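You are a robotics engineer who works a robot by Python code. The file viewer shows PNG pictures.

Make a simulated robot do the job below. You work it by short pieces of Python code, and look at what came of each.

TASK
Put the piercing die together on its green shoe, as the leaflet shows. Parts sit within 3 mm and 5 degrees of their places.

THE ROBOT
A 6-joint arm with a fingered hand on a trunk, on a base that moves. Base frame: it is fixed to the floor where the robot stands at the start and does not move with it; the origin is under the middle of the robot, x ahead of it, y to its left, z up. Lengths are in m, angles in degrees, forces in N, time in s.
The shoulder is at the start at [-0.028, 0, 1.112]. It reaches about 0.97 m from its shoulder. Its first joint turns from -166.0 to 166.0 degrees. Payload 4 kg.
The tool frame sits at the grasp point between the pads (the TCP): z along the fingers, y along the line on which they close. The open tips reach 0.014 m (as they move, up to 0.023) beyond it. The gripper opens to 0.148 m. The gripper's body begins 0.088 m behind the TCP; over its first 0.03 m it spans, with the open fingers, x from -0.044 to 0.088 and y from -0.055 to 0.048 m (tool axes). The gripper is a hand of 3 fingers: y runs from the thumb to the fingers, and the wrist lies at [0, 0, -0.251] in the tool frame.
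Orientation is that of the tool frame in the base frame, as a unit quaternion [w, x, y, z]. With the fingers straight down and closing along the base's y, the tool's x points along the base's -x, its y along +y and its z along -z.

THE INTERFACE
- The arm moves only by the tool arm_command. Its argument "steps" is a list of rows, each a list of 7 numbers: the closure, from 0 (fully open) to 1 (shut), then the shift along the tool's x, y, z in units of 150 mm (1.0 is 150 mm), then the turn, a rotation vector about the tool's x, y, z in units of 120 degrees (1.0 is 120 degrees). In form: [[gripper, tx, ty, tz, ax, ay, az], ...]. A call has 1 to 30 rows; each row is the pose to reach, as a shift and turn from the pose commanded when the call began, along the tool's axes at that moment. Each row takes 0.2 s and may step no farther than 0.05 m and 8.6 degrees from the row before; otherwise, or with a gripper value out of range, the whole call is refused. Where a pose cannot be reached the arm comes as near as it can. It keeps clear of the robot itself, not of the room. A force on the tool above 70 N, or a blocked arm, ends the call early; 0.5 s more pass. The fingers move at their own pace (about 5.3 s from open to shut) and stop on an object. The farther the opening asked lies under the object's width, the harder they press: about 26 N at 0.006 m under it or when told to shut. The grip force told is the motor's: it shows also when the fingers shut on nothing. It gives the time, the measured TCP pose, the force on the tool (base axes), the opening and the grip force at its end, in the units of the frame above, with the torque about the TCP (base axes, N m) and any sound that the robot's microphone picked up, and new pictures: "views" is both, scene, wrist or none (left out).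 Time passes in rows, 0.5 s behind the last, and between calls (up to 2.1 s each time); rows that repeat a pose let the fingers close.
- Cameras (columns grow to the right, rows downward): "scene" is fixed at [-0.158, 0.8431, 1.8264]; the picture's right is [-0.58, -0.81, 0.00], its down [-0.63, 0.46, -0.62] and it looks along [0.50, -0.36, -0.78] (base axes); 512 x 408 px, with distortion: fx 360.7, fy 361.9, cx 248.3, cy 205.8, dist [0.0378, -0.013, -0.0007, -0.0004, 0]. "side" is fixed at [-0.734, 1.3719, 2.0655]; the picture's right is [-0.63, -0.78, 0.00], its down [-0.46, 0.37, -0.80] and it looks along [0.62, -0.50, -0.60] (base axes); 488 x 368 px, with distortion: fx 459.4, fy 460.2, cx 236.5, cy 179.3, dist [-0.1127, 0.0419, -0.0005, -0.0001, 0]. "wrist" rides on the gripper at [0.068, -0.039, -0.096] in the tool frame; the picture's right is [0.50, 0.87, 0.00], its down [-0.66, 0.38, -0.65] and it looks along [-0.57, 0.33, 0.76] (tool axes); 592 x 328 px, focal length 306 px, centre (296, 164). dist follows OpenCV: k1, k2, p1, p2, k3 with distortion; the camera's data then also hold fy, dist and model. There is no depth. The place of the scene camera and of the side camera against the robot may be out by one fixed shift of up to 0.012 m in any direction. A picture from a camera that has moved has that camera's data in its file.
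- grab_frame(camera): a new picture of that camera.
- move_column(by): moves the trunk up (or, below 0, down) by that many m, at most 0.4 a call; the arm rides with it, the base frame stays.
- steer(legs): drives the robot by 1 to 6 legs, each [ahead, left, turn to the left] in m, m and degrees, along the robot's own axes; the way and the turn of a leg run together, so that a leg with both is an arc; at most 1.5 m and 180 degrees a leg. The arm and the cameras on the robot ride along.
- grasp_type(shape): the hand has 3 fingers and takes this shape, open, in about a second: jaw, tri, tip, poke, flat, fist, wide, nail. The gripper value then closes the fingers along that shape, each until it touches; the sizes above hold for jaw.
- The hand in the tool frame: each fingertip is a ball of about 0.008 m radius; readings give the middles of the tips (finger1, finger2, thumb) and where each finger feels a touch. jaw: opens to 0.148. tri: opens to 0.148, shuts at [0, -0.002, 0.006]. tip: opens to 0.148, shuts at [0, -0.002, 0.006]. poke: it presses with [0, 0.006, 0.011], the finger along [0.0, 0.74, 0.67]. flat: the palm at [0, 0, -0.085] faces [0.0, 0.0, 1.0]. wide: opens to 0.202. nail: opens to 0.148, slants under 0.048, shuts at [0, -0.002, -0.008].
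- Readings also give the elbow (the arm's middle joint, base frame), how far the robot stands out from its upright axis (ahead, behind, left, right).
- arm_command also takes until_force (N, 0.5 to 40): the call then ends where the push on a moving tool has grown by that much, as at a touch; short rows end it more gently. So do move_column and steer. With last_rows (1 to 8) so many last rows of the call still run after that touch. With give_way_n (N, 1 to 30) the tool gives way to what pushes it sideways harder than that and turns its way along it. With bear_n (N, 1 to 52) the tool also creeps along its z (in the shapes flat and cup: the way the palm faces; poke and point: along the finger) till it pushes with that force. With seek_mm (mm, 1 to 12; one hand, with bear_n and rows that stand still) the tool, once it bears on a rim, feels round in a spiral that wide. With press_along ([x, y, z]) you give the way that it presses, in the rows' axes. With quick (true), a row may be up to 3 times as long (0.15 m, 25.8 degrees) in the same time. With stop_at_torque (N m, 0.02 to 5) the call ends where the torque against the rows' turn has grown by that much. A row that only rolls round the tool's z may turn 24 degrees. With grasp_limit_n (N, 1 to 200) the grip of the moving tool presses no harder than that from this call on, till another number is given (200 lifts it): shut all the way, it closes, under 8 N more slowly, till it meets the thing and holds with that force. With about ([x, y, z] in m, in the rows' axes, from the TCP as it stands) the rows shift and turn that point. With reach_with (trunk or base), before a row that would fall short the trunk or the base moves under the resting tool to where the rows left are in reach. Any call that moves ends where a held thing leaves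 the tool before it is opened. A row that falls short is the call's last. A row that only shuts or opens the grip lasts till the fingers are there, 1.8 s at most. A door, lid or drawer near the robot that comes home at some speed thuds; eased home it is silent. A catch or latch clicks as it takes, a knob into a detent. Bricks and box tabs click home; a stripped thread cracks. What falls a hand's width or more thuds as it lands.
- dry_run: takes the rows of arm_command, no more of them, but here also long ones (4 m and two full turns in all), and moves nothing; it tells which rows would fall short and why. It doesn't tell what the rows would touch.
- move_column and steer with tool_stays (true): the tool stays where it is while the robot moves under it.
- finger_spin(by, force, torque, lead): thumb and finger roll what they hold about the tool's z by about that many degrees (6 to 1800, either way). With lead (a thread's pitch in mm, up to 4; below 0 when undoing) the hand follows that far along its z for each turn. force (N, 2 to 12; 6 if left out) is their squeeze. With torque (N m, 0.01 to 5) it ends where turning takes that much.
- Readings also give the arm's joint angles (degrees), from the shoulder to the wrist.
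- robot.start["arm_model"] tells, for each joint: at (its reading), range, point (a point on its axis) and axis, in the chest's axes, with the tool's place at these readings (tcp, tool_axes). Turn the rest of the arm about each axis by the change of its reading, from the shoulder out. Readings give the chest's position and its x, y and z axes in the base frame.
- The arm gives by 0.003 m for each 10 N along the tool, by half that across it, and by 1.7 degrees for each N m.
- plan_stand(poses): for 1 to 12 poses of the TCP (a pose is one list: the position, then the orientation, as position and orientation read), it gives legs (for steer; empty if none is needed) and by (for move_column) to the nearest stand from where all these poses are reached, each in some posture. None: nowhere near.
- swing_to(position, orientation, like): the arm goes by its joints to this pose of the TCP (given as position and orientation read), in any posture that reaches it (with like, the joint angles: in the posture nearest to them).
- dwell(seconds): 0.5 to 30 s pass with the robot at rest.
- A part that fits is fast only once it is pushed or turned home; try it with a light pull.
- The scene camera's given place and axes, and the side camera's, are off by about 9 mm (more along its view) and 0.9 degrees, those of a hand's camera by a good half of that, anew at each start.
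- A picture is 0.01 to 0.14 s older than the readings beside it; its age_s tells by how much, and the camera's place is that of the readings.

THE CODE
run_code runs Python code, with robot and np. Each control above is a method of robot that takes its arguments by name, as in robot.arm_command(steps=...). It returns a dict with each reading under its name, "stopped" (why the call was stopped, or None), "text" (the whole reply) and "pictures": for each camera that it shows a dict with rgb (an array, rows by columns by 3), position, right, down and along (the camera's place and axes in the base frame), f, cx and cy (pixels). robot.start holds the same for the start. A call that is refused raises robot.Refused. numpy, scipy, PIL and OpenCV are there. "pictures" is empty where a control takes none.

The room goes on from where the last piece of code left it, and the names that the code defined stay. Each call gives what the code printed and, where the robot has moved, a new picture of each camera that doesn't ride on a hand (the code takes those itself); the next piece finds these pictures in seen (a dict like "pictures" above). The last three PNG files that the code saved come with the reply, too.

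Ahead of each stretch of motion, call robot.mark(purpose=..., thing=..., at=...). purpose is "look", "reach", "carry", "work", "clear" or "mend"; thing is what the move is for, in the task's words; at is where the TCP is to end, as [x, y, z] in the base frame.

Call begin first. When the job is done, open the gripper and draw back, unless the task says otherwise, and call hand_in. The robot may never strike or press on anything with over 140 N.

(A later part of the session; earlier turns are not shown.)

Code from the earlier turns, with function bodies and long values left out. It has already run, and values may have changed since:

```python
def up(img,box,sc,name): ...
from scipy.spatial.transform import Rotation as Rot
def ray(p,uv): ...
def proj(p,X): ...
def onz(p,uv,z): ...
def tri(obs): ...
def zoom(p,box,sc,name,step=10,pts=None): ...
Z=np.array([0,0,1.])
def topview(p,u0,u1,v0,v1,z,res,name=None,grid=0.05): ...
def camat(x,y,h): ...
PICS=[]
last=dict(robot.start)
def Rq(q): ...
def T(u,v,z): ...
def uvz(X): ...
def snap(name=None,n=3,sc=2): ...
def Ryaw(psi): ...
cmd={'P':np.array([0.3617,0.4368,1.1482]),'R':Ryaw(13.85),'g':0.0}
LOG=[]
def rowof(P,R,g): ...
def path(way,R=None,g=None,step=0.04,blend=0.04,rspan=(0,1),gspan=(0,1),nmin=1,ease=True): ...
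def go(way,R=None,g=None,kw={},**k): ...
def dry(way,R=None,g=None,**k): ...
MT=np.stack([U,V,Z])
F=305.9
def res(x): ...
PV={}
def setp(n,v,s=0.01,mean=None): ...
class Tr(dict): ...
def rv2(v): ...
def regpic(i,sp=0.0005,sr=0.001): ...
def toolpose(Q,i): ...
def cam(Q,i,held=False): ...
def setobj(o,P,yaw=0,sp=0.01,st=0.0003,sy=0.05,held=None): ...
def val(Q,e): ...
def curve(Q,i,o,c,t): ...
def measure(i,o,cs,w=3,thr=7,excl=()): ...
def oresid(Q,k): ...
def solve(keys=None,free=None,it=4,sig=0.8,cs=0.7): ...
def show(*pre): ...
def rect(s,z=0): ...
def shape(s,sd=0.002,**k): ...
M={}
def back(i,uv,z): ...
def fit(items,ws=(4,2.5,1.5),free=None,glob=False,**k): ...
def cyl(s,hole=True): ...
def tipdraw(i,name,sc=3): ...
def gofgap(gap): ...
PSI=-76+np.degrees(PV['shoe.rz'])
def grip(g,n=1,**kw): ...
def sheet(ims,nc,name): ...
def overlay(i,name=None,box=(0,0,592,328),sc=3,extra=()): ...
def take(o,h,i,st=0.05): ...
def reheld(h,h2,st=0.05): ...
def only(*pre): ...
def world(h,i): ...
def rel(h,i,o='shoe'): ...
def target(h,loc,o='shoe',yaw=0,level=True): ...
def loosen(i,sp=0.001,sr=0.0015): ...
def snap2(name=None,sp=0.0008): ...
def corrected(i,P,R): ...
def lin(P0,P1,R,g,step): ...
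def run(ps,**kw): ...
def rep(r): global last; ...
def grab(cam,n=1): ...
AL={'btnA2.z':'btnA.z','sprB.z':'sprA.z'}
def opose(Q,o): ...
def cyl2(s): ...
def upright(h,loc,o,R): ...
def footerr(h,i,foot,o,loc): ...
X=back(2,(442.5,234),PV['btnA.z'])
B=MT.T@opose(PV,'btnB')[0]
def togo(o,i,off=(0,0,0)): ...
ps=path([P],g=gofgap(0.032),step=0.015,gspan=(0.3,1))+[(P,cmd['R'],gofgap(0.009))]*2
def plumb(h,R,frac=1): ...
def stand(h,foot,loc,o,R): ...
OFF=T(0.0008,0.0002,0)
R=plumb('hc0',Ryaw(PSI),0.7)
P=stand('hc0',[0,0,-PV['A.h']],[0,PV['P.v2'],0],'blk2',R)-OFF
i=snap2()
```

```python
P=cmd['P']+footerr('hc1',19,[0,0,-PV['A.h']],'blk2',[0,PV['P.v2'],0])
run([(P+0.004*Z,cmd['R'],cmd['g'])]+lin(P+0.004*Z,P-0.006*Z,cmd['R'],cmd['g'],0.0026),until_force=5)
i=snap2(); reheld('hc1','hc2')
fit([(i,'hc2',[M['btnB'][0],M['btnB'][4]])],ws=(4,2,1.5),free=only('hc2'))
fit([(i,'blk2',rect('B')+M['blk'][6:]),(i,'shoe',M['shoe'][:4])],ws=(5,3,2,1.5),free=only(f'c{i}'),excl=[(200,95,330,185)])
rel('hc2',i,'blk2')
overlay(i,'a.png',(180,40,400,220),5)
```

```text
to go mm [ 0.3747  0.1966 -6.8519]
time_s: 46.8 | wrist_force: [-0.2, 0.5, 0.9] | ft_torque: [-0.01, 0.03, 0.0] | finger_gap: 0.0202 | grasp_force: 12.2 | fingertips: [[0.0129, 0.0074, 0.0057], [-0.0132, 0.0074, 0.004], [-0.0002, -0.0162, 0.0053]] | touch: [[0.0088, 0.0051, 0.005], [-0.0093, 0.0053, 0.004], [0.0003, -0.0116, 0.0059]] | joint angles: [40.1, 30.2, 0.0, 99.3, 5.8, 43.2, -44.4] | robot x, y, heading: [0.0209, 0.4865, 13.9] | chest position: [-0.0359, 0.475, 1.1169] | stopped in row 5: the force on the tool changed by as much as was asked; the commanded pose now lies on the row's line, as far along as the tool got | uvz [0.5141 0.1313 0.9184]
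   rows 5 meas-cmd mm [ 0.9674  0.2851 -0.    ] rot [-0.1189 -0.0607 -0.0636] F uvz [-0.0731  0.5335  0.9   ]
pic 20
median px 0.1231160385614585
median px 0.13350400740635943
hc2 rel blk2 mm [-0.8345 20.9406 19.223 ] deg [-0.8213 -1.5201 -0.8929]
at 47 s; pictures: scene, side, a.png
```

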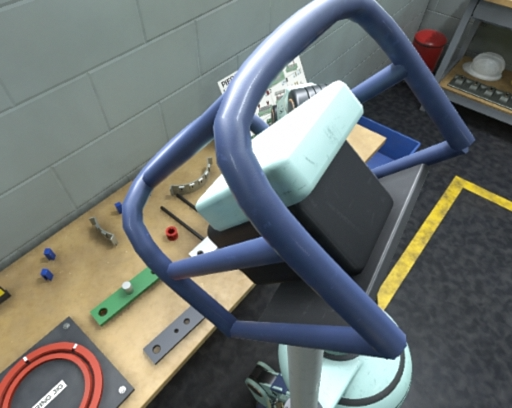

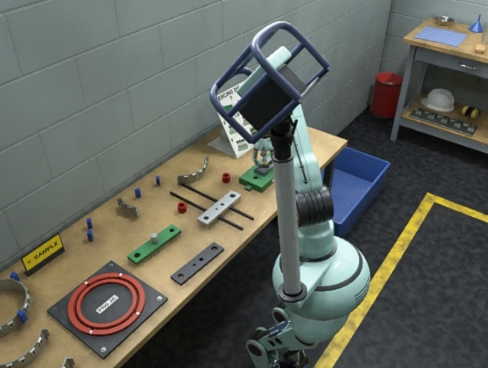

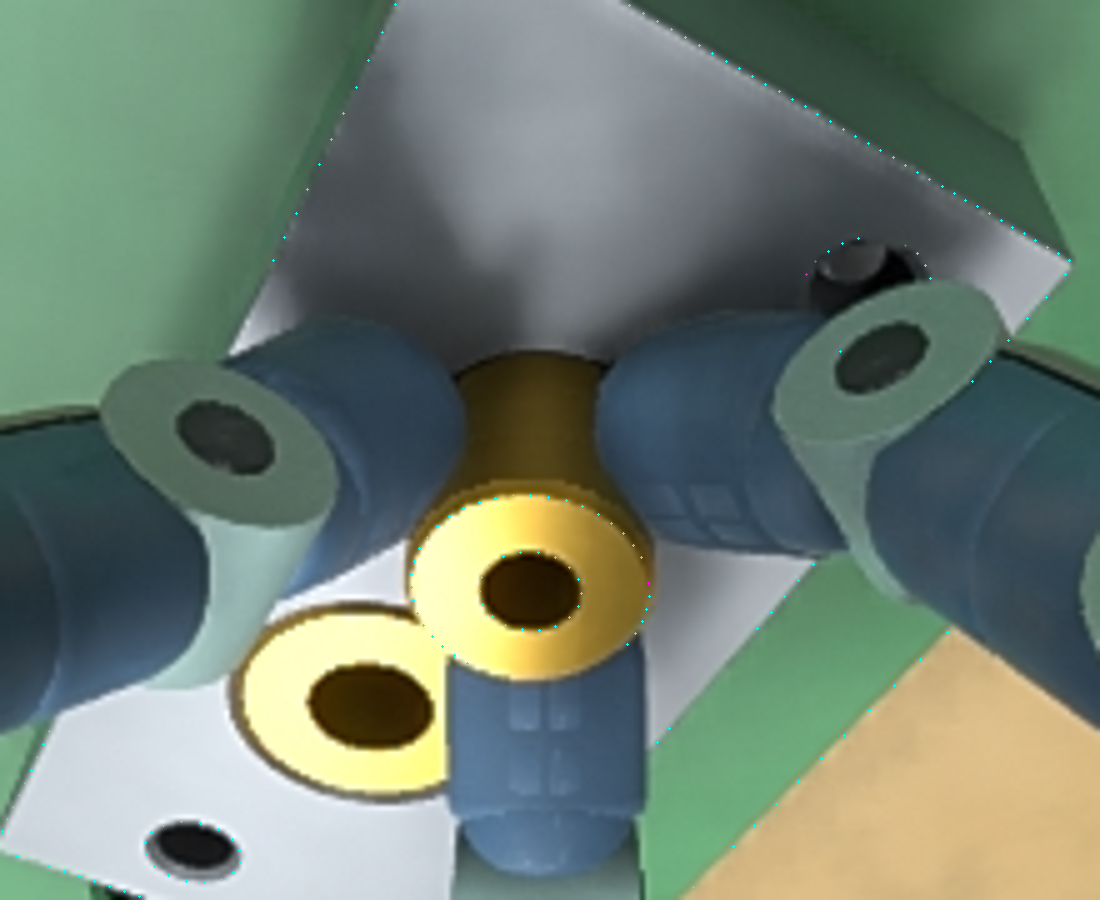

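```python
robot.mark(purpose='clear',thing='small die button',at=list(cmd['P']))
grip(gofgap(0.029))
i=snap2('a.png')
```

```text
time_s: 47.9 | wrist_force: [-0.6, 0.8, 1.1] | mean force: [0.22, 0.24, 0.71] | ft_torque: [0.0, 0.06, -0.02] | finger_gap: 0.0263 | grasp_force: 0.1 | fingertips: [[0.0161, 0.0078, 0.0049], [-0.0149, 0.0087, 0.0037], [-0.0007, -0.0197, 0.005]] | joint angles: [40.1, 30.2, 0.0, 99.3, 5.8, 43.2, -44.4] | robot x, y, heading: [0.0209, 0.4865, 13.9] | chest position: [-0.0359, 0.4749, 1.1169] | uvz [0.5141 0.1313 0.9184]
   rows 1 meas-cmd mm [ 0.9674  0.2851 -0.    ] rot [-0.1189 -0.0607 -0.0636] F uvz [-0.3886  0.9214  1.1   ]
pic 21
at 48 s; pictures: scene, side, a.png
```

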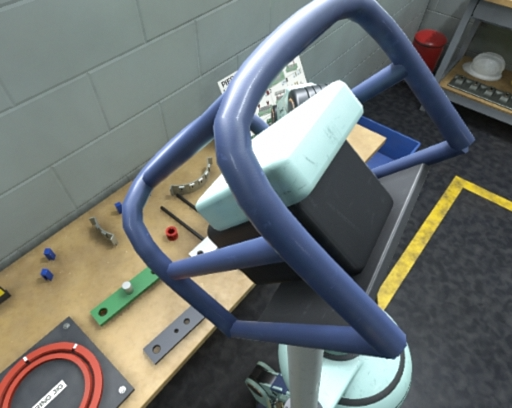

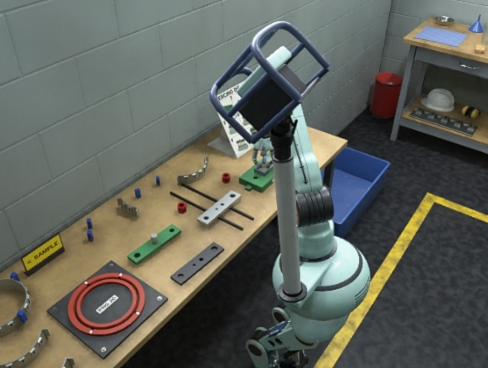

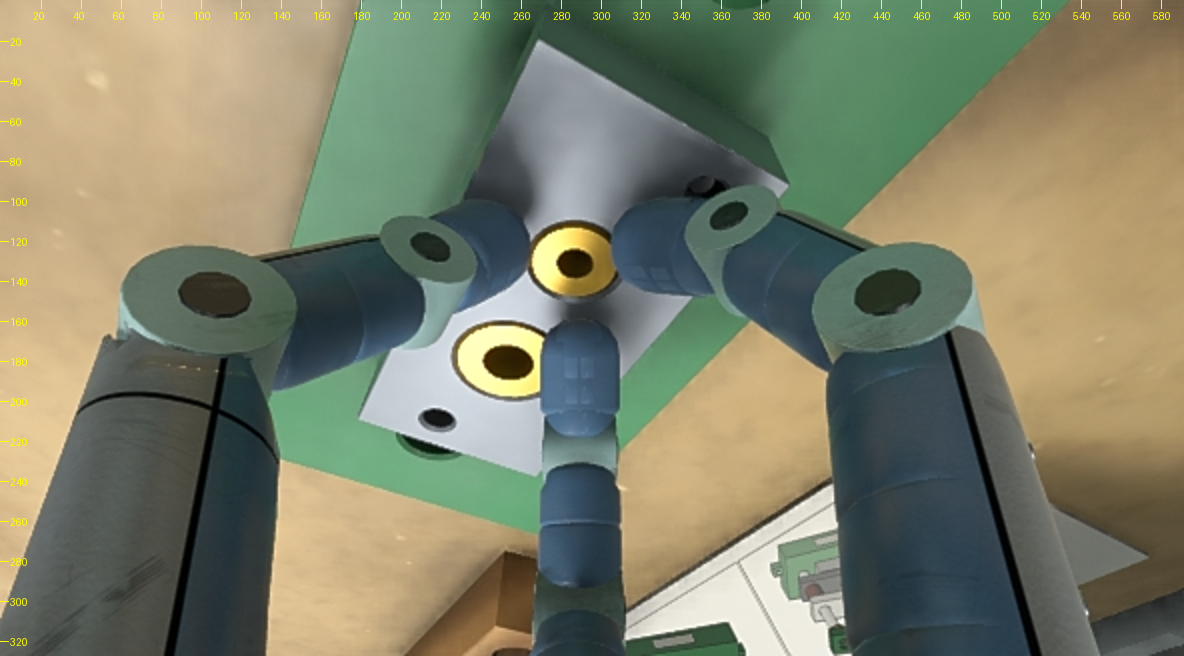

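```python
robot.mark(purpose='reach',thing='thick guide pillar',at=list(T(0.617,-0.122,0.965)))
go([cmd['P']+0.05*Z,T(0.56,0.18,1.06)],Ryaw(PSI),gofgap(0.045),step=0.045,gspan=(0.2,1))
Pb=np.array(last['position']); hb=last['robot x, y, heading'][2]
def walk(leg):
    R1=Rq(last['orientation']); r=robot.steer(legs=[leg]); rep(r)
    dz=Rot.from_matrix(Rq(r['orientation'])@R1.T).as_rotvec()[2]
    cmd['P']=np.array(r['position']); cmd['R']=rv2([0,0,dz])@cmd['R']; LOG.append((dict(cmd),{k:v for k,v in r.items() if k!='pictures'},False))
walk([0.025,-0.265,0])
i=snap2('a.png')
print(uvz(Rot.from_matrix(PICS[i]['R']@cmd['R'].T).as_rotvec(degrees=True)))
```

```text
time_s: 49.5 | wrist_force: [-0.8, 0.4, -0.1] | ft_torque: [0.02, -0.03, -0.02] | finger_gap: 0.0437 | grasp_force: 0.1 | fingertips: [[0.0264, 0.0149, 0.0062], [-0.0242, 0.0143, 0.005], [0.0, -0.0303, 0.0058]] | joint angles: [34.5, 20.7, 0.0, 88.3, 5.2, 64.2, -36.9] | robot x, y, heading: [0.0209, 0.4865, 13.9] | chest position: [-0.0359, 0.4748, 1.1169] | uvz [0.5611 0.181  1.0587]
   rows 5 meas-cmd mm [ 1.0645  1.044  -1.3   ] rot [ 0.0707 -0.0901  0.0057] F uvz [-0.6795  0.5817 -0.1   ]
time_s: 52.6 | wrist_force: [0.0, 0.5, -0.8] | ft_torque: [0.03, -0.01, 0.0] | finger_gap: 0.0437 | grasp_force: 0.1 | fingertips: [[0.0264, 0.0149, 0.0062], [-0.0242, 0.0143, 0.005], [0.0, -0.0303, 0.0058]] | joint angles: [34.5, 20.8, 0.0, 88.1, 5.3, 64.3, -36.9] | robot x, y, heading: [0.1087, 0.2346, 13.9] | chest position: [0.0524, 0.2198, 1.1174] | uvz [ 0.5859 -0.0869  1.0584]
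pic 22
[ 0.0243 -0.0398  0.0444]
at 53 s; pictures: scene, side, a.png
```

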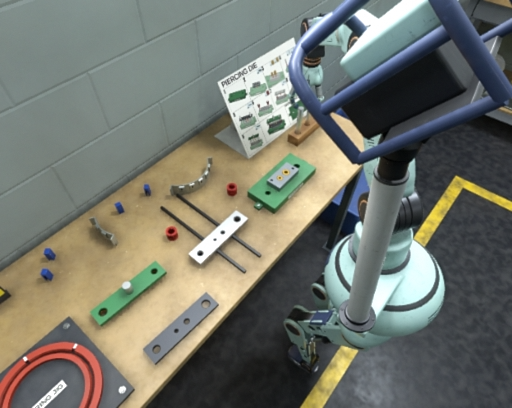

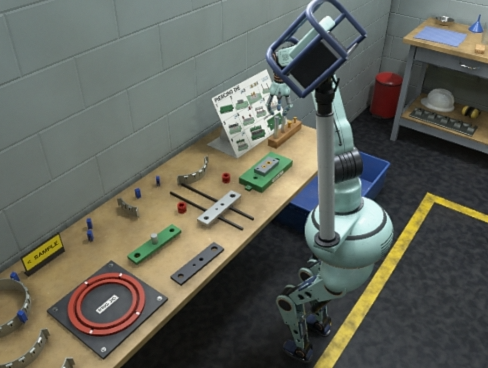

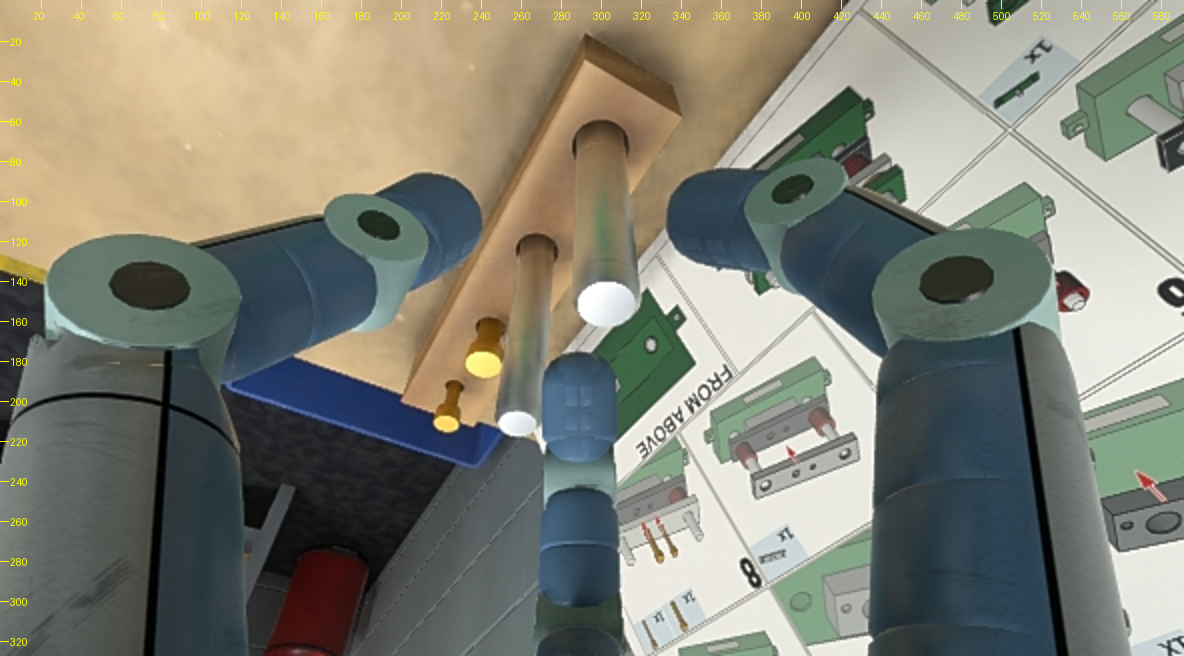

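```python
def tri2(obs):
    A=np.zeros((3,3));b=np.zeros(3)
    for i,uv in obs:
        C,R=cam(PV,i); v=R@np.r_[(np.array(uv)-[295.5,163.5])/F,1]; v/=np.linalg.norm(v); Mx=np.eye(3)-np.outer(v,v);A+=Mx;b+=Mx@C
    return np.linalg.solve(A,b)
XB=tri2([(22,(302.7,151.5)),(1,(186,237))]); XS=tri2([(22,(257.7,211)),(1,(134,229)),(0,(245,268))])
X1=tri2([(22,(241.3,181)),(1,(113.5,173.5)),(0,(215,216))]); X2=tri2([(22,(222.5,210.7)),(0,(180.5,209.5))])
print(XB,XS,X1,X2)
rk=[tri2([(22,(291.5,25.5)),(1,(225,166.5)),(0,(308,207))]),tri2([(22,(339.7,56.7)),(1,(221.5,191)),(0,(301.5,224.5))]),tri2([(22,(200,199)),(0,(167,183))])];print(rk)
setobj('pilB',XB,st=0.01);setobj('pilS',XS,st=0.01);shape('Q',r=10,rt=9.2,L=150);shape('R',r=8,rt=7.2)
def pil(s,z0=-0.004,z1=-0.11): return [('circ',0,0,0,s+'.rt'),('sil',0,0,z0,z1,s+'.r',1),('sil',0,0,z0,z1,s+'.r',-1)]
setobj('pun1',X1,st=0.01);setobj('pun2',X2,st=0.01);shape('E',r=9,rt=8.5,h=10,rs=6,L=60);shape('D',r=7,rt=6.5,h=10,rs=4)
def pun(s,z1=-0.033): return [('circ',0,0,0,s+'.rt'),('sil',0,0,-0.001,-0.009,s+'.r',1),('sil',0,0,-0.001,-0.009,s+'.r',-1),('sil',0,0,-0.02,z1,s+'.rs',1),('sil',0,0,-0.02,z1,s+'.rs',-1)]
setobj('rack',[0.617,-0.212,0.882],0.3); shape('K',a=22,b=120,r=12.5,sd=0.004)
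fit([(22,'pilB',pil('Q')),(1,'pilB',pil('Q')),(22,'pilS',pil('R')),(1,'pilS',pil('R')),(0,'pilS',pil('R'))]+[(j,'pun1',pun('E')) for j in(0,1,22)]+[(j,'pun2',pun('D')) for j in(0,22)],ws=(2,1.5),glob=True)
show('pilB','pilS','Q','R','pun1','pun2','E','D','c22')
overlay(22,'a.png',(180,0,360,230),5,extra=[('rack',rect('K'))]);overlay(1,'b.png',(60,110,240,250),6)
```

```text
[ 0.6132 -0.1198  1.0036] [ 0.6129 -0.1839  1.0043] [ 0.6134 -0.2435  0.9188] [ 0.6136 -0.2987  0.9189]
[array([ 0.5877, -0.091 ,  0.8854]), array([ 0.6361, -0.09  ,  0.8897]), array([ 0.5894, -0.3279,  0.8892])]
median px 0.1346809445212384
pilB x=613.5(0.9) y=-119.7(0.6) z=1004.5(2.0) rx=2.6(5.2) ry=2.1(4.4) rz=0.1(50.0)
pilS x=613.7(0.8) y=-184.8(0.6) z=1004.4(1.9) rx=3.4(4.2) ry=-1.9(4.3) rz=0.0(50.0)
Q r=10.9(0.1) rt=9.1(0.1) L=150.0(0.0)
R r=8.8(0.1) rt=7.3(0.2)
pun1 x=614.3(0.9) y=-244.6(0.6) z=918.8(2.0) rx=1.2(8.5) ry=-0.3(8.6) rz=-0.0(50.0)
pun2 x=614.1(0.9) y=-299.6(0.7) z=918.9(2.0) rx=0.6(9.3) ry=0.1(9.3) rz=0.0(50.0)
E r=9.6(0.2) rt=9.7(0.2) h=10.0(0.0) rs=7.7(0.2) L=60.0(0.0)
D r=7.4(0.3) rt=7.4(0.5) h=10.0(0.0) rs=4.8(0.3)
c22 x=0.2(0.6) rx=-0.1(1.2) y=0.3(0.6) ry=-0.2(1.3) z=0.0(0.6) rz=0.1(1.3)
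at 53 s; pictures: a.png, b.png
```

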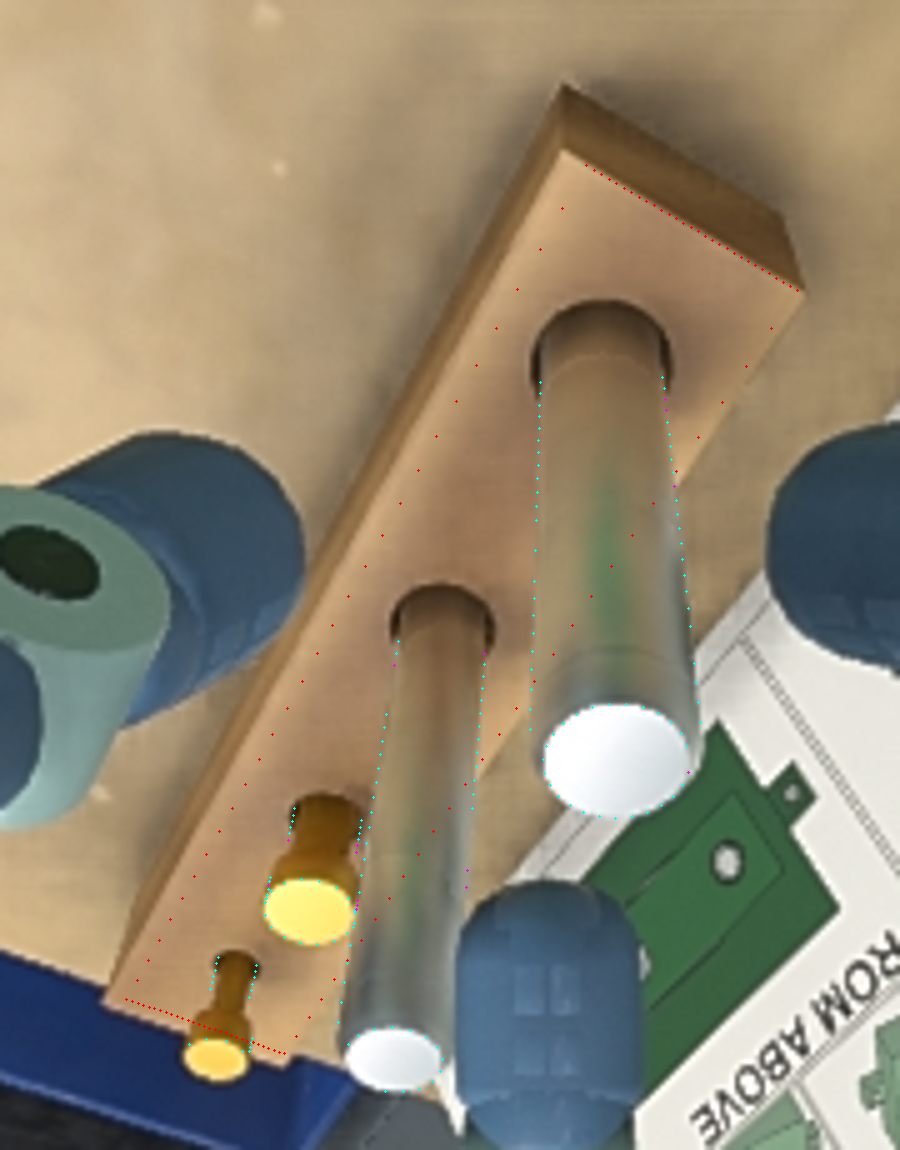

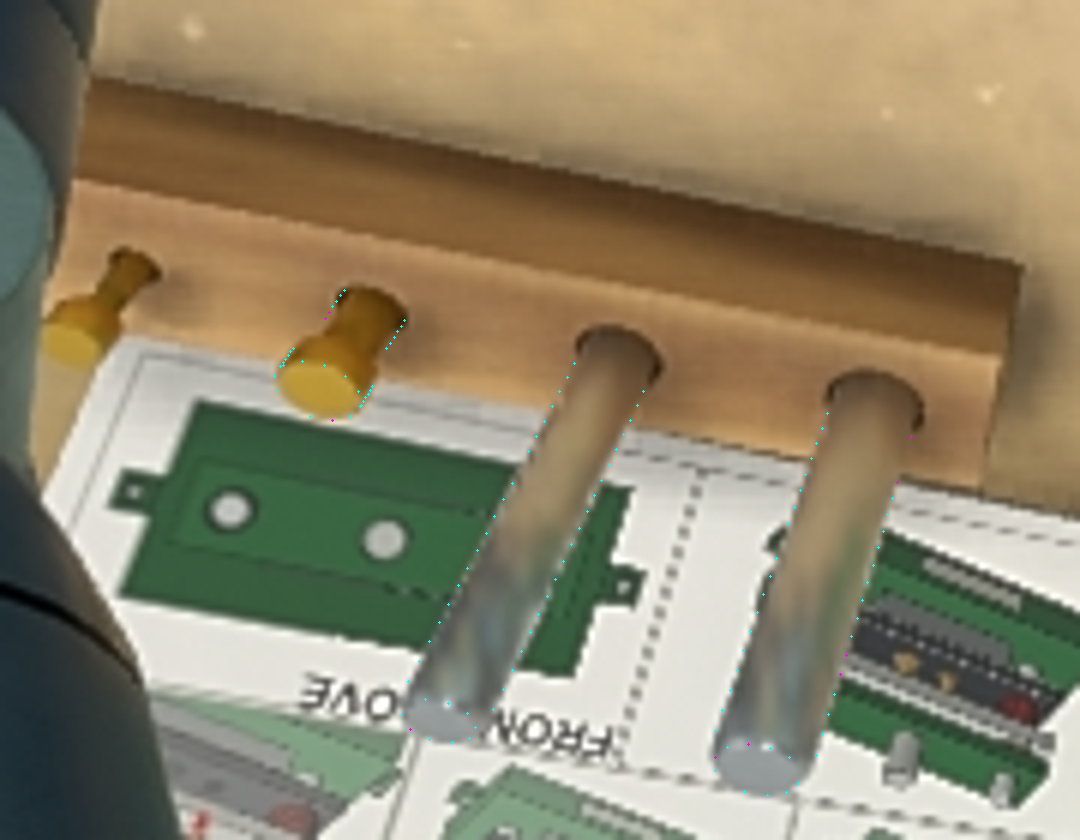

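```python
P=cmd['P']+togo('pilB',22,(0,0,-0.04)); R=Ryaw(PSI)
ps=path([P+0.075*Z,P],R,g=gofgap(0.038),step=0.028,blend=0.015,gspan=(0.6,1))
run(ps)
i=snap2()
fit([(i,'pilB',pil('Q',-0.01))],ws=(6,3,2,1.5),glob=True); togo('pilB',i,(0,0,-0.04)); show('Q','pilB')
overlay(i,'a.png')
```

```text
to go mm [ 27.4689 -32.4663 -94.3137]
time_s: 54.2 | wrist_force: [0.7, -0.4, 0.7] | ft_torque: [0.0, 0.04, -0.02] | finger_gap: 0.0367 | grasp_force: 0.1 | fingertips: [[0.0213, 0.012, 0.0052], [-0.0206, 0.0117, 0.0049], [-0.0006, -0.0251, 0.0056]] | joint angles: [34.9, 32.9, 0.0, 84.3, 5.8, 56.1, -38.3] | robot x, y, heading: [0.1087, 0.2344, 13.9] | chest position: [0.0522, 0.2193, 1.1174] | uvz [ 0.6123 -0.1186  0.9631]
   rows 6 meas-cmd mm [-1.0368  0.8321 -0.9863] rot [ 0.0707 -0.0901  0.0057] F uvz [ 0.5824 -0.5575  0.7   ]
pic 23
median px 0.13550116814661278
to go mm [0.6187 0.2957 1.2733]
Q r=11.0(0.1) rt=9.1(0.1) L=150.0(0.0)
pilB x=613.6(0.7) y=-119.6(0.5) z=1004.6(1.9) rx=0.9(4.3) ry=0.4(2.9) rz=-0.0(50.0)
at 54 s; pictures: scene, side, a.png
```

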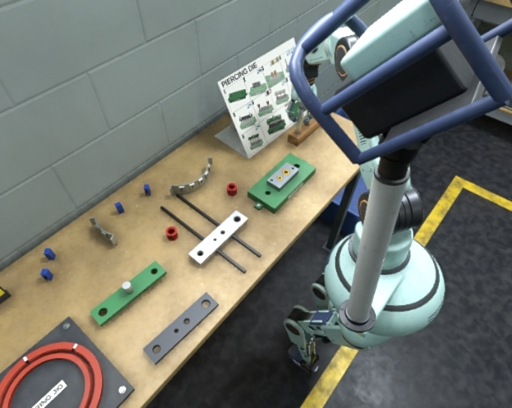

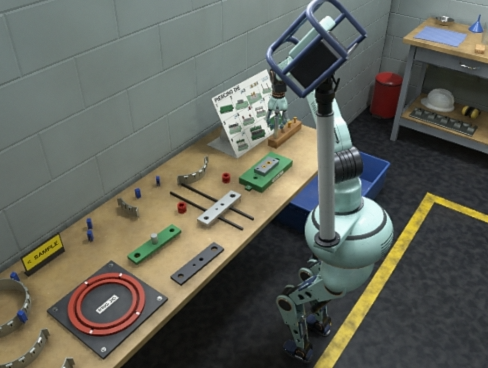

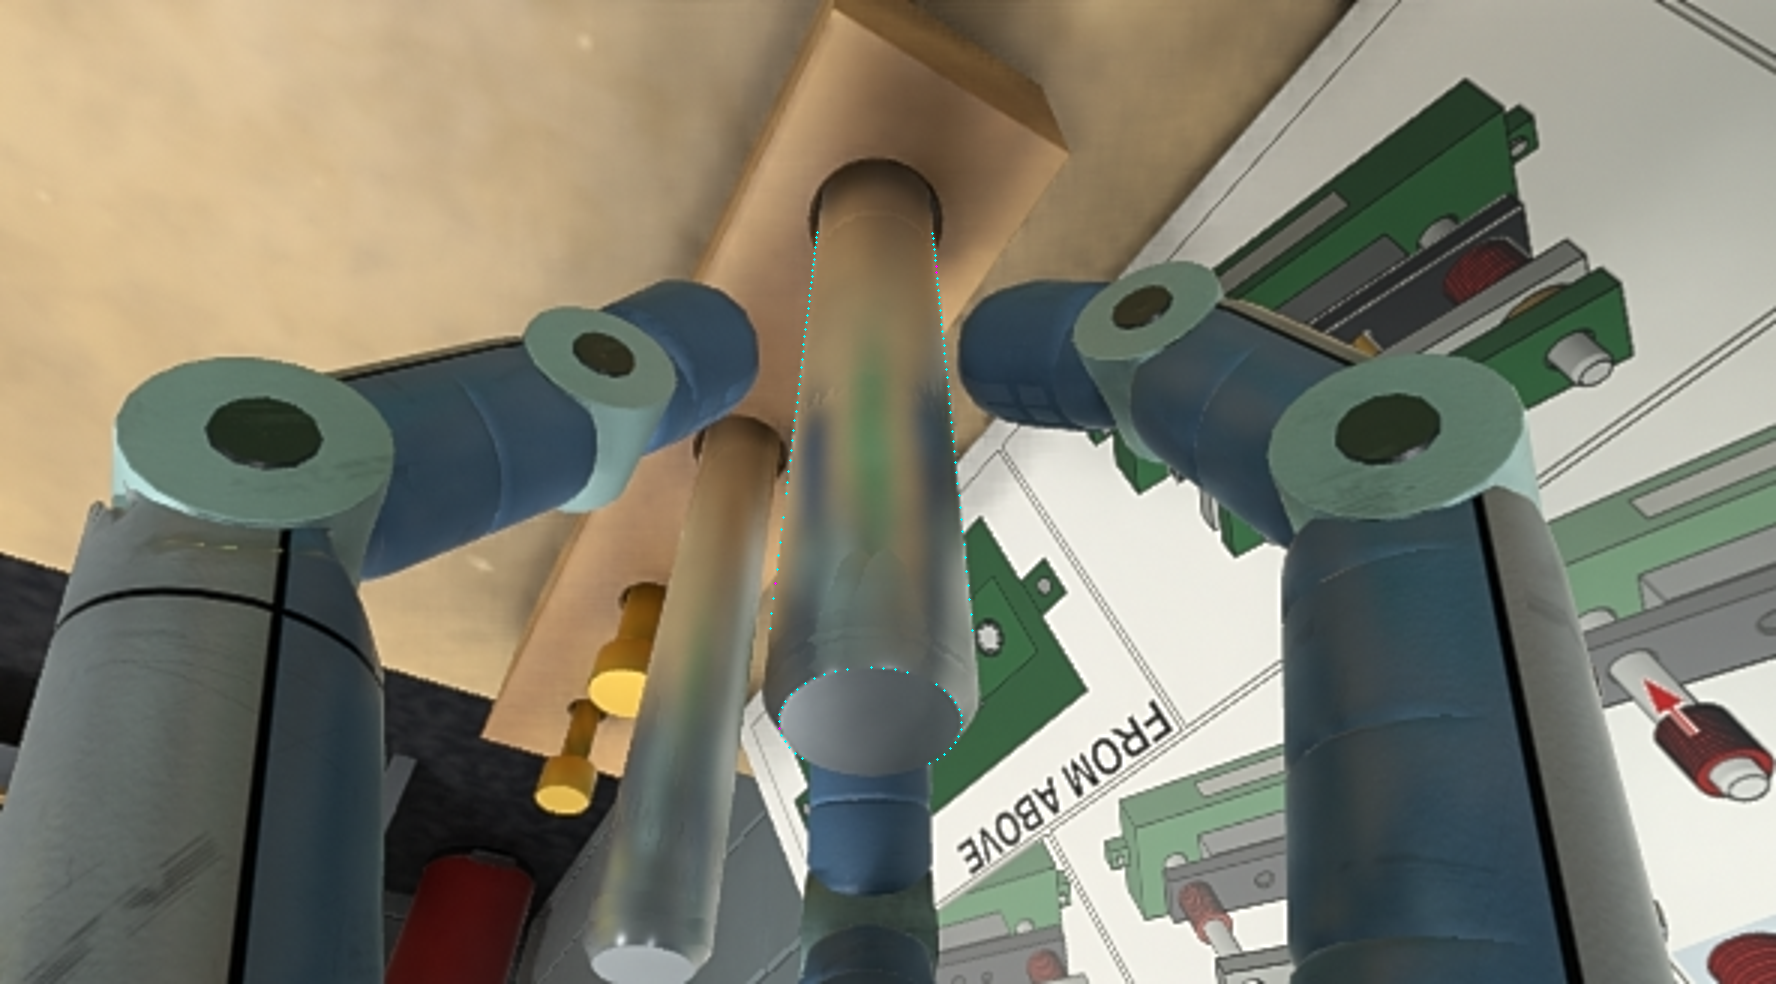

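```python
r=grip(gofgap(0.010),2,grasp_limit_n=200)
assert r['grasp_force']>12
i=snap2(); take('pilB','hq0',23)
fit([(i,'hq0',pil('Q',-0.01))],ws=(5,3,2,1.5),free=only('hq0')); show('hq0')
P=stand('hq0',[0,0,-0.155],[0,-PV['S.p'],0],'shoe',cmd['R'])
robot.mark(purpose='carry',thing='thick guide pillar',at=list(P-0.03*Z))
go([cmd['P']+0.075*Z,P+0.035*Z,P+0.008*Z],step=0.03,blend=0.025)
i=snap2(); reheld('hq0','hq1')
fit([(i,'hq1',pil('Q',-0.01,-0.135))],ws=(5,3,2,1.5),free=only('hq1')); show('hq1')
overlay(i,'a.png',extra=[('shoe',M['shoe']),('hq1',[('near',0,0,'-Q.L','Q.r')])])
```

```text
time_s: 55.7 | wrist_force: [0.1, -1.4, -0.4] | mean force: [0.08, -0.07, -0.07] | ft_torque: [0.03, 0.0, 0.0] | finger_gap: 0.0207 | grasp_force: 25.7 | fingertips: [[0.0137, 0.0095, 0.004], [-0.0135, 0.0077, 0.0039], [0.0008, -0.0148, 0.0046]] | touch: [[0.0098, 0.0059, 0.0041], [-0.0087, 0.0052, 0.0033], [0.0007, -0.0104, 0.004]] | joint angles: [34.9, 32.9, 0.0, 84.3, 5.7, 56.2, -38.3] | robot x, y, heading: [0.1088, 0.2344, 13.9] | chest position: [0.0541, 0.2203, 1.1156] | uvz [ 0.6126 -0.1188  0.9634]
   rows 2 meas-cmd mm [-0.6971  0.5412 -0.6863] rot [ 0.0707 -0.0901  0.0057] F uvz [-0.2417 -1.3826 -0.4   ]
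pic 24
median px 0.2036081472331135
hq0 x=0.8(0.3) y=0.6(0.2) z=-42.5(0.2) rx=-4.6(5.0) ry=0.1(2.9) rz=-0.1(50.0)
time_s: 59.1 | wrist_force: [0.7, -0.2, -3.9] | ft_torque: [-0.01, -0.01, 0.0] | finger_gap: 0.0207 | grasp_force: 26.5 | fingertips: [[0.014, 0.008, 0.0037], [-0.0135, 0.0077, 0.0039], [0.0008, -0.0148, 0.0046]] | touch: [[0.0114, 0.0059, 0.0042], [-0.0091, 0.0056, 0.0049], [-0.0001, -0.0097, 0.0044]] | joint angles: [26.1, 8.7, 0.0, 117.1, 5.0, 46.9, -29.7] | robot x, y, heading: [0.1087, 0.2344, 13.9] | chest position: [0.0541, 0.2203, 1.1156] | uvz [0.515  0.0263 1.0007]
   rows 12 meas-cmd mm [ 1.6631  1.5743 -0.0978] rot [ 0.0707 -0.0901  0.0057] F uvz [ 0.6308 -0.3634 -3.9   ]
pic 25
median px 0.1401920113855162
hq1 x=0.8(0.3) y=0.6(0.1) z=-42.2(0.2) rx=-3.7(4.0) ry=-2.2(2.3) rz=-0.0(50.0)
at 59 s; pictures: scene, side, a.png
```

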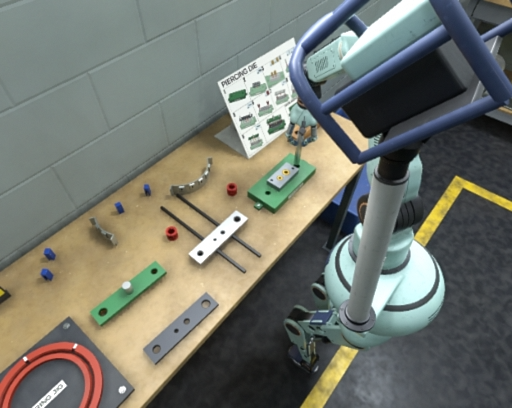

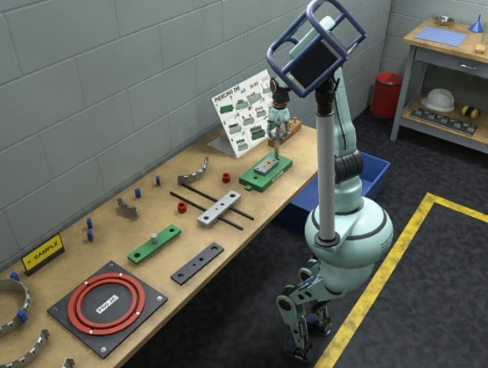

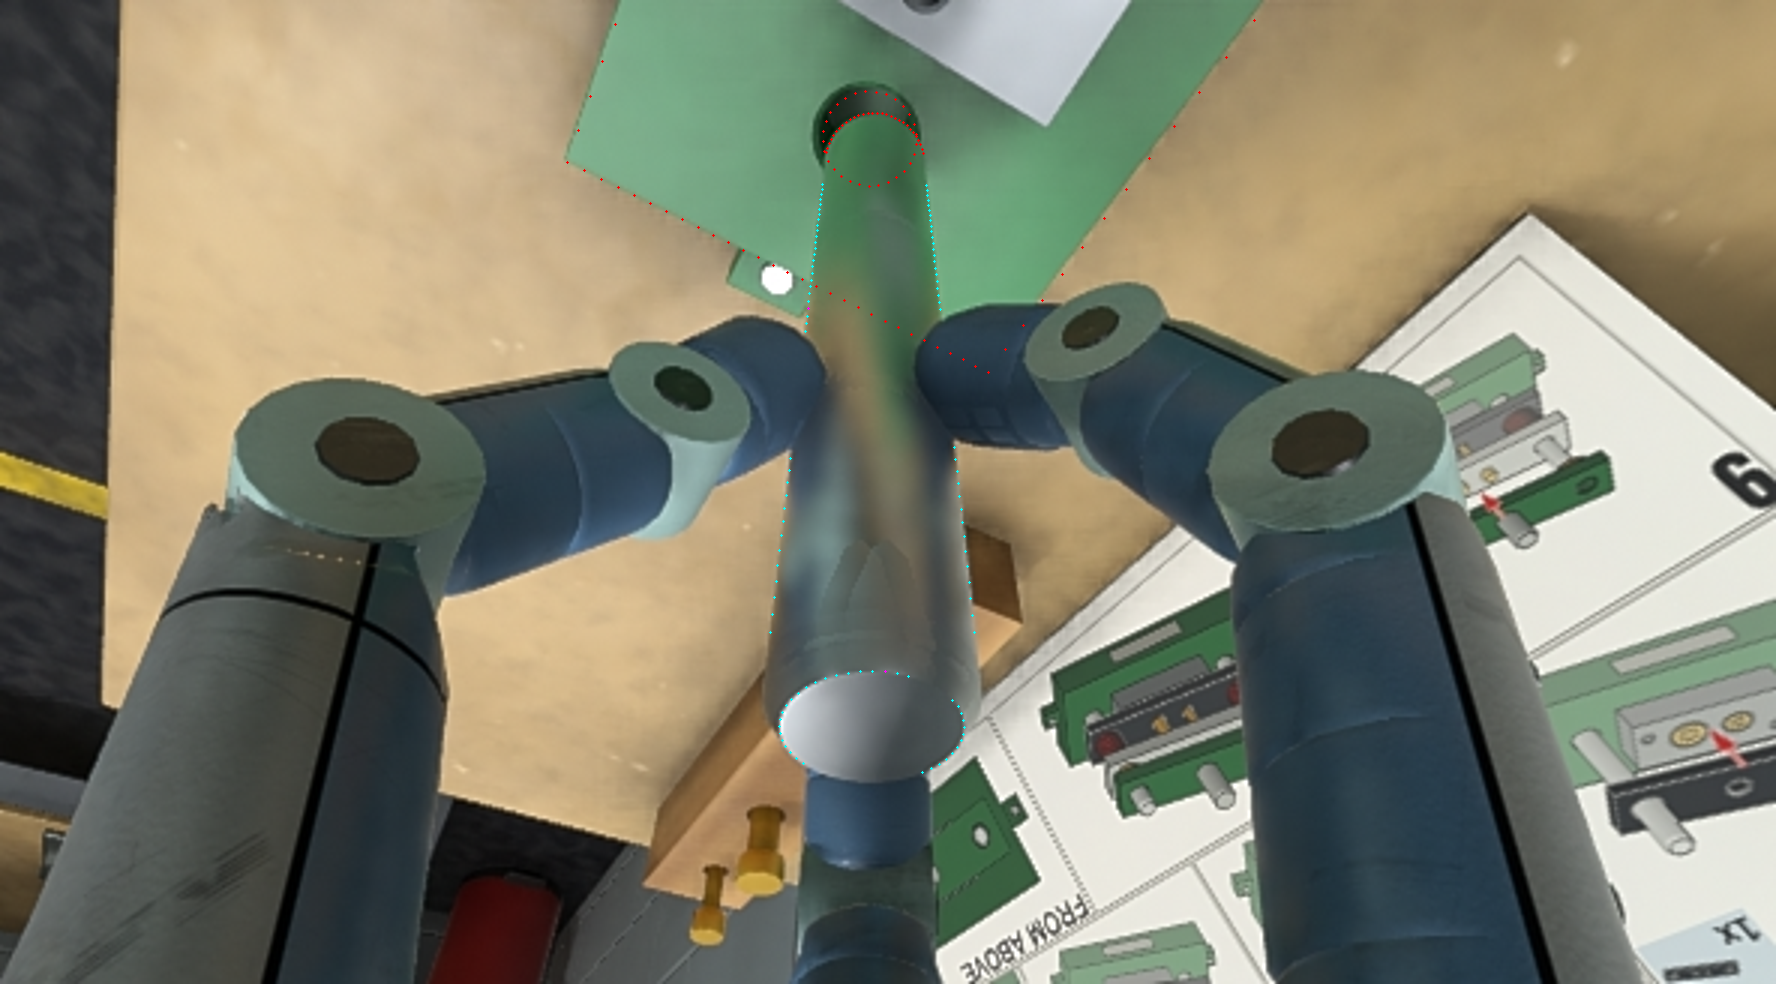

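```python
shape('S',rBo=12.4,rSo=10.4)
fit([(25,'shoe',rect('S')),(25,'blk2',rect('B')),(25,'hq1',[('near',0,0,'-Q.L','Q.r')])],ws=(3,2,1.5),glob=True,excl=[(240,60,400,200)])
show('Q','c25'); rel('hq1',25); d=footerr('hq1',25,[0,0,-PV['Q.L']],'shoe',[0,-PV['S.p'],0])
overlay(25,'a.png',(230,0,360,120),8,extra=[('shoe',[('circ',0,'-S.p',0,'S.rBo')])])
```

```text
median px 0.13444987218944576
Q r=11.0(0.1) rt=9.1(0.1) L=149.9(1.6)
c25 x=0.6(0.3) rx=0.1(1.3) y=0.2(0.4) ry=-0.2(1.2) z=0.5(0.4) rz=-0.1(1.2)
hq1 rel shoe mm [  1.8809 -83.5481 163.4697] deg [-0.479  -0.0651 -0.2367]
to go mm [ -2.0468  -0.2598 -13.5914]
at 59 s; pictures: a.png
```

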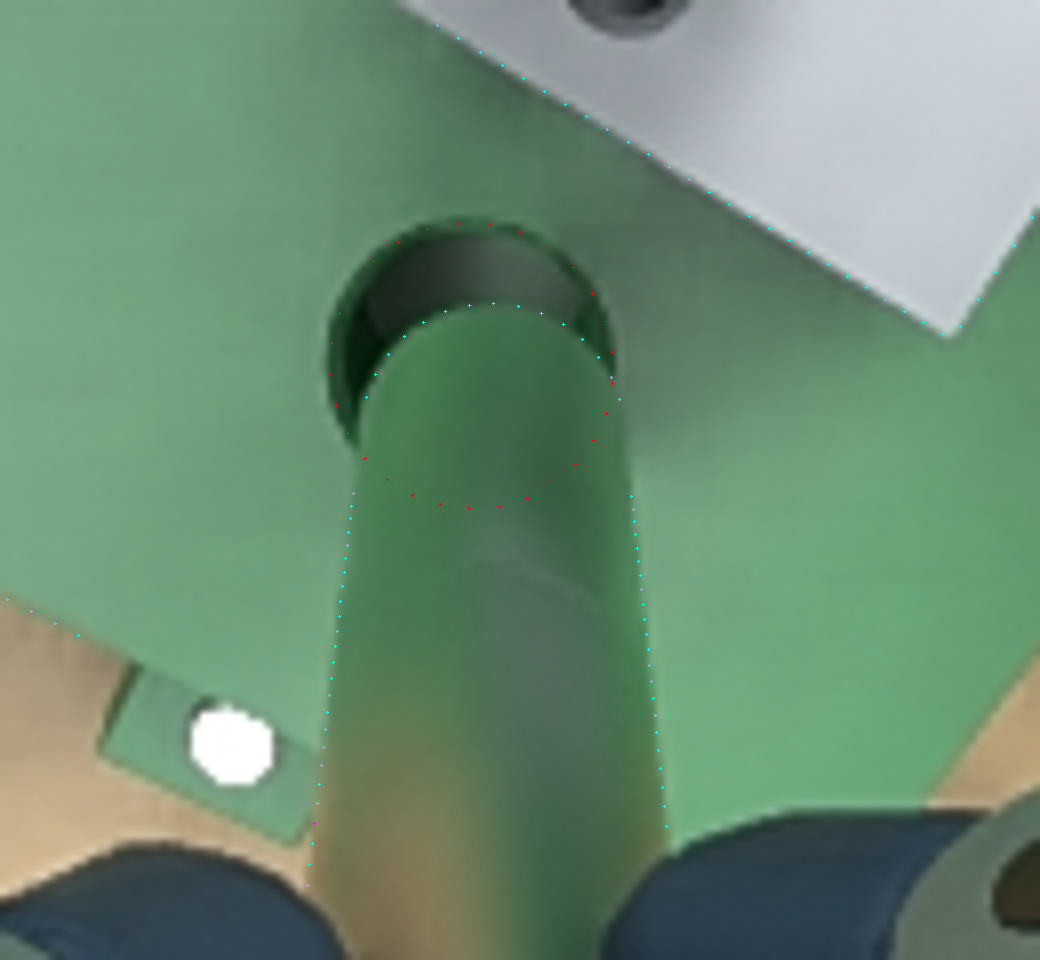

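```python
def aim(h,i,foot,o,loc,frac=0.8):
    Rt=MT.T@toolpose(PV,i)[1]; R=plumb(h,Rt,frac); return corrected(i,stand(h,foot,loc,o,R),R)
P,R=aim('hq1',25,[0,0,-PV['Q.L']],'shoe',[0,-PV['S.p'],0]); print(uvz(P-cmd['P'])); Pm=P
r=run([(P+0.008*Z,R,cmd['g'])]+lin(P+0.008*Z,P-0.036*Z,R,cmd['g'],0.004),until_force=10)
print('depth',Pm[2]-r['position'][2])
i=snap2(); reheld('hq1','hq2')
fit([(i,'hq2',pil('Q',-0.01,-0.11))],ws=(5,3,2,1.5),free=only('hq2'))
fit([(i,'shoe',rect('S')),(i,'blk2',rect('B'))],ws=(3,2,1.5),free=only(f'c{i}'),excl=[(240,70,400,260)]); rel('hq2',i)
overlay(i,'a.png')
```

```text
[-0.0019 -0.001  -0.0136]
time_s: 62.2 | wrist_force: [0.0, 0.8, -0.7] | ft_torque: [0.02, -0.04, 0.0] | finger_gap: 0.0209 | grasp_force: 26.7 | fingertips: [[0.014, 0.008, 0.0037], [-0.0135, 0.0077, 0.0039], [0.0008, -0.0148, 0.0046]] | touch: [[0.0116, 0.007, 0.0038], [-0.0092, 0.0048, 0.0039], [0.0009, -0.0107, 0.0038]] | joint angles: [26.2, 12.6, 0.0, 119.5, 5.7, 40.5, -30.8] | robot x, y, heading: [0.1088, 0.2344, 13.9] | chest position: [0.0538, 0.2204, 1.1156] | stopped in row 13: the force on the tool changed by as much as was asked; the commanded pose now lies on the row's line, as far along as the tool got | uvz [0.5121 0.0239 0.9613]
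   rows 13 meas-cmd mm [0.7451 0.1843 0.    ] rot [-0.317  -0.1456  0.0054] F uvz [ 0.1935  0.7762 -0.7   ]
depth 0.025907657900945846
pic 26
median px 0.15942959088875158
median px 0.1126091290326684
hq2 rel shoe mm [ -1.4866 -85.9208 124.2582] deg [-0.0076 -0.6456 -0.2131]
at 62 s; pictures: scene, side, a.png
```

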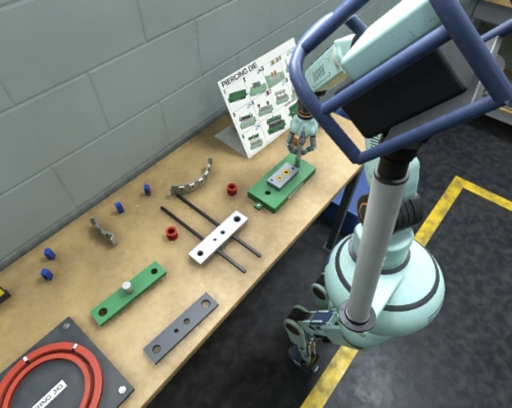

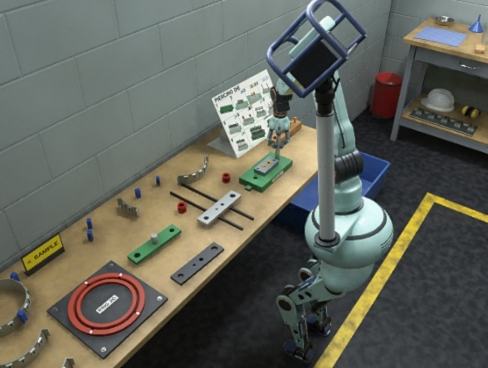

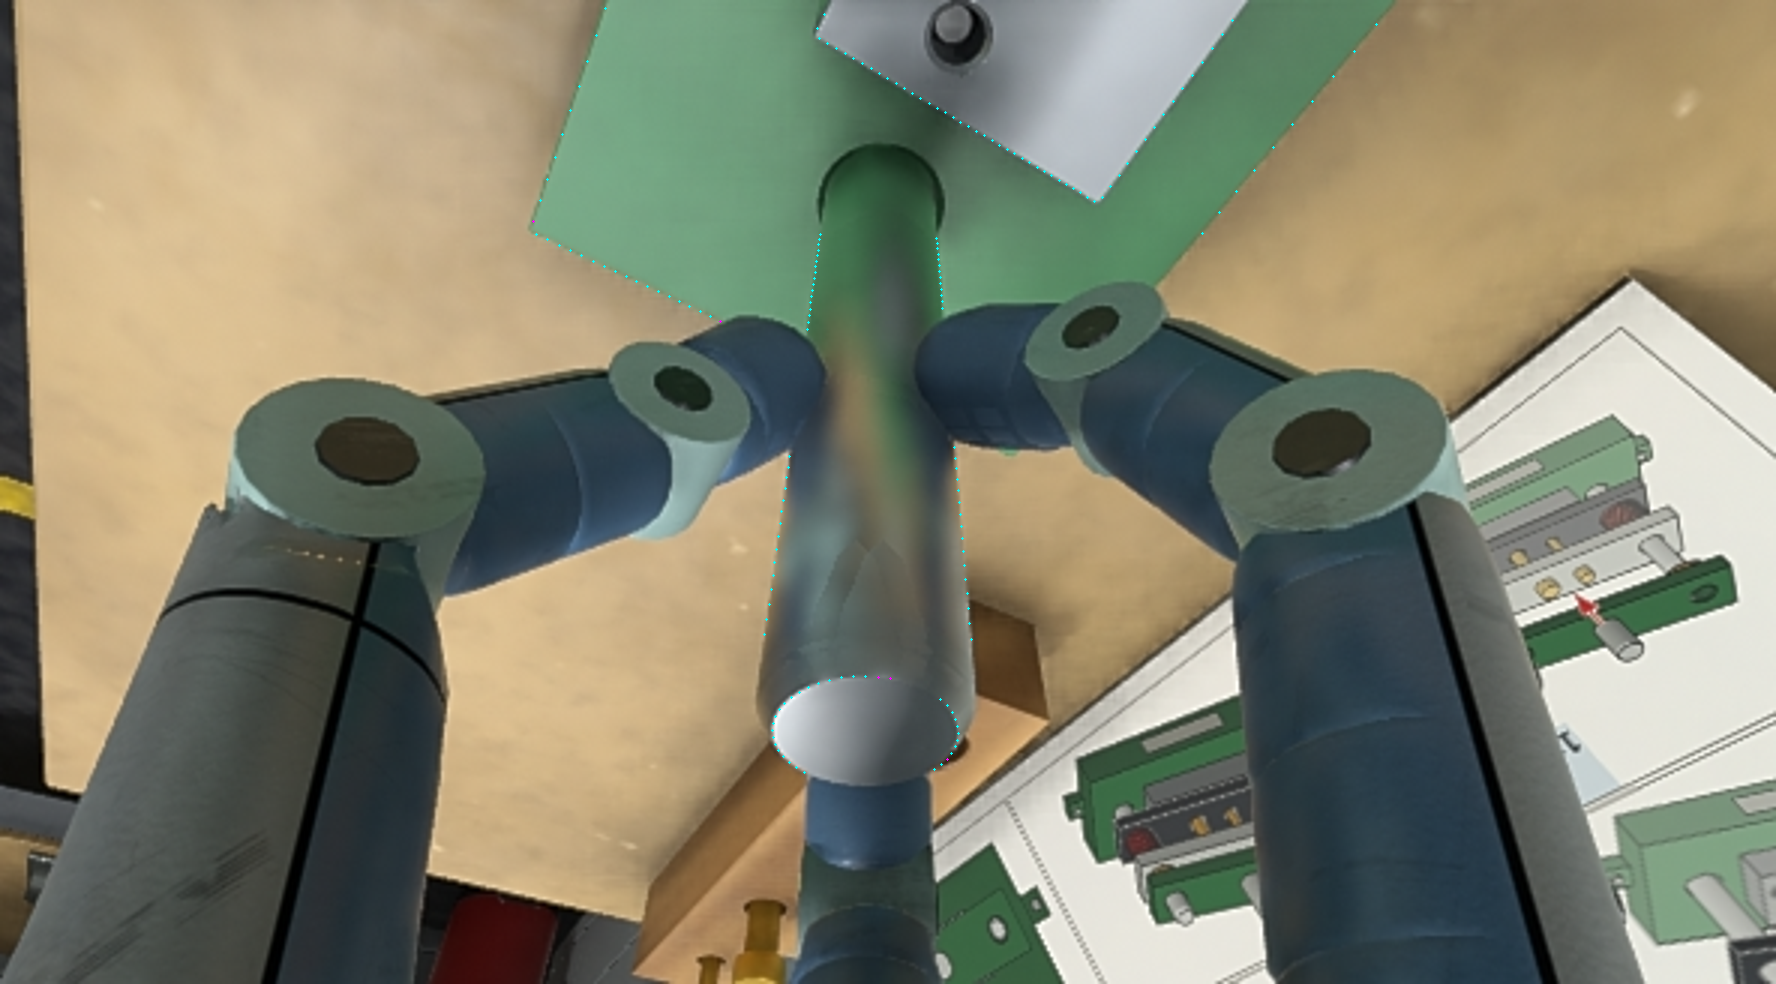

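```python
robot.mark(purpose='work',thing='thick guide pillar',at=list(cmd['P']))
P0=cmd['P']+T(0.0008,0.0004,0)
r=run(lin(cmd['P'],P0-0.008*Z,cmd['R'],cmd['g'],0.003))
i=snap2(); reheld('hq2','hq3')
fit([(i,'hq3',pil('Q',-0.01,-0.11))],ws=(5,3,2,1.5),free=only('hq3'))
fit([(i,'shoe',rect('S')),(i,'blk2',rect('B'))],ws=(3,2,1.5),free=only(f'c{i}'),excl=[(240,70,400,260)]); rel('hq3',i)
```

```text
time_s: 63.1 | wrist_force: [-1.8, 0.5, 15.7] | ft_torque: [0.0, 0.06, 0.01] | finger_gap: 0.0214 | grasp_force: 25.6 | fingertips: [[0.014, 0.008, 0.0037], [-0.0135, 0.0077, 0.0039], [-0.0001, -0.0151, 0.0047]] | touch: [[0.0112, 0.0064, 0.0045], [-0.009, 0.0046, 0.0035], [0.001, -0.0096, 0.0049]] | joint angles: [26.2, 13.0, 0.0, 119.2, 6.1, 40.6, -31.1] | robot x, y, heading: [0.1087, 0.2344, 13.9] | chest position: [0.052, 0.2204, 1.1165] | uvz [0.5129 0.0238 0.9605]
   rows 3 meas-cmd mm [ 0.7455 -0.3122  7.2   ] rot [-0.0661 -0.0942  0.0054] F uvz [-1.6256  0.9206 15.7   ]
pic 27
median px 0.1391636804468246
median px 0.10949679739258186
hq3 rel shoe mm [  0.107  -85.6769 123.8886] deg [-0.0215 -0.0074 -0.1964]
at 63 s; pictures: scene, side
```

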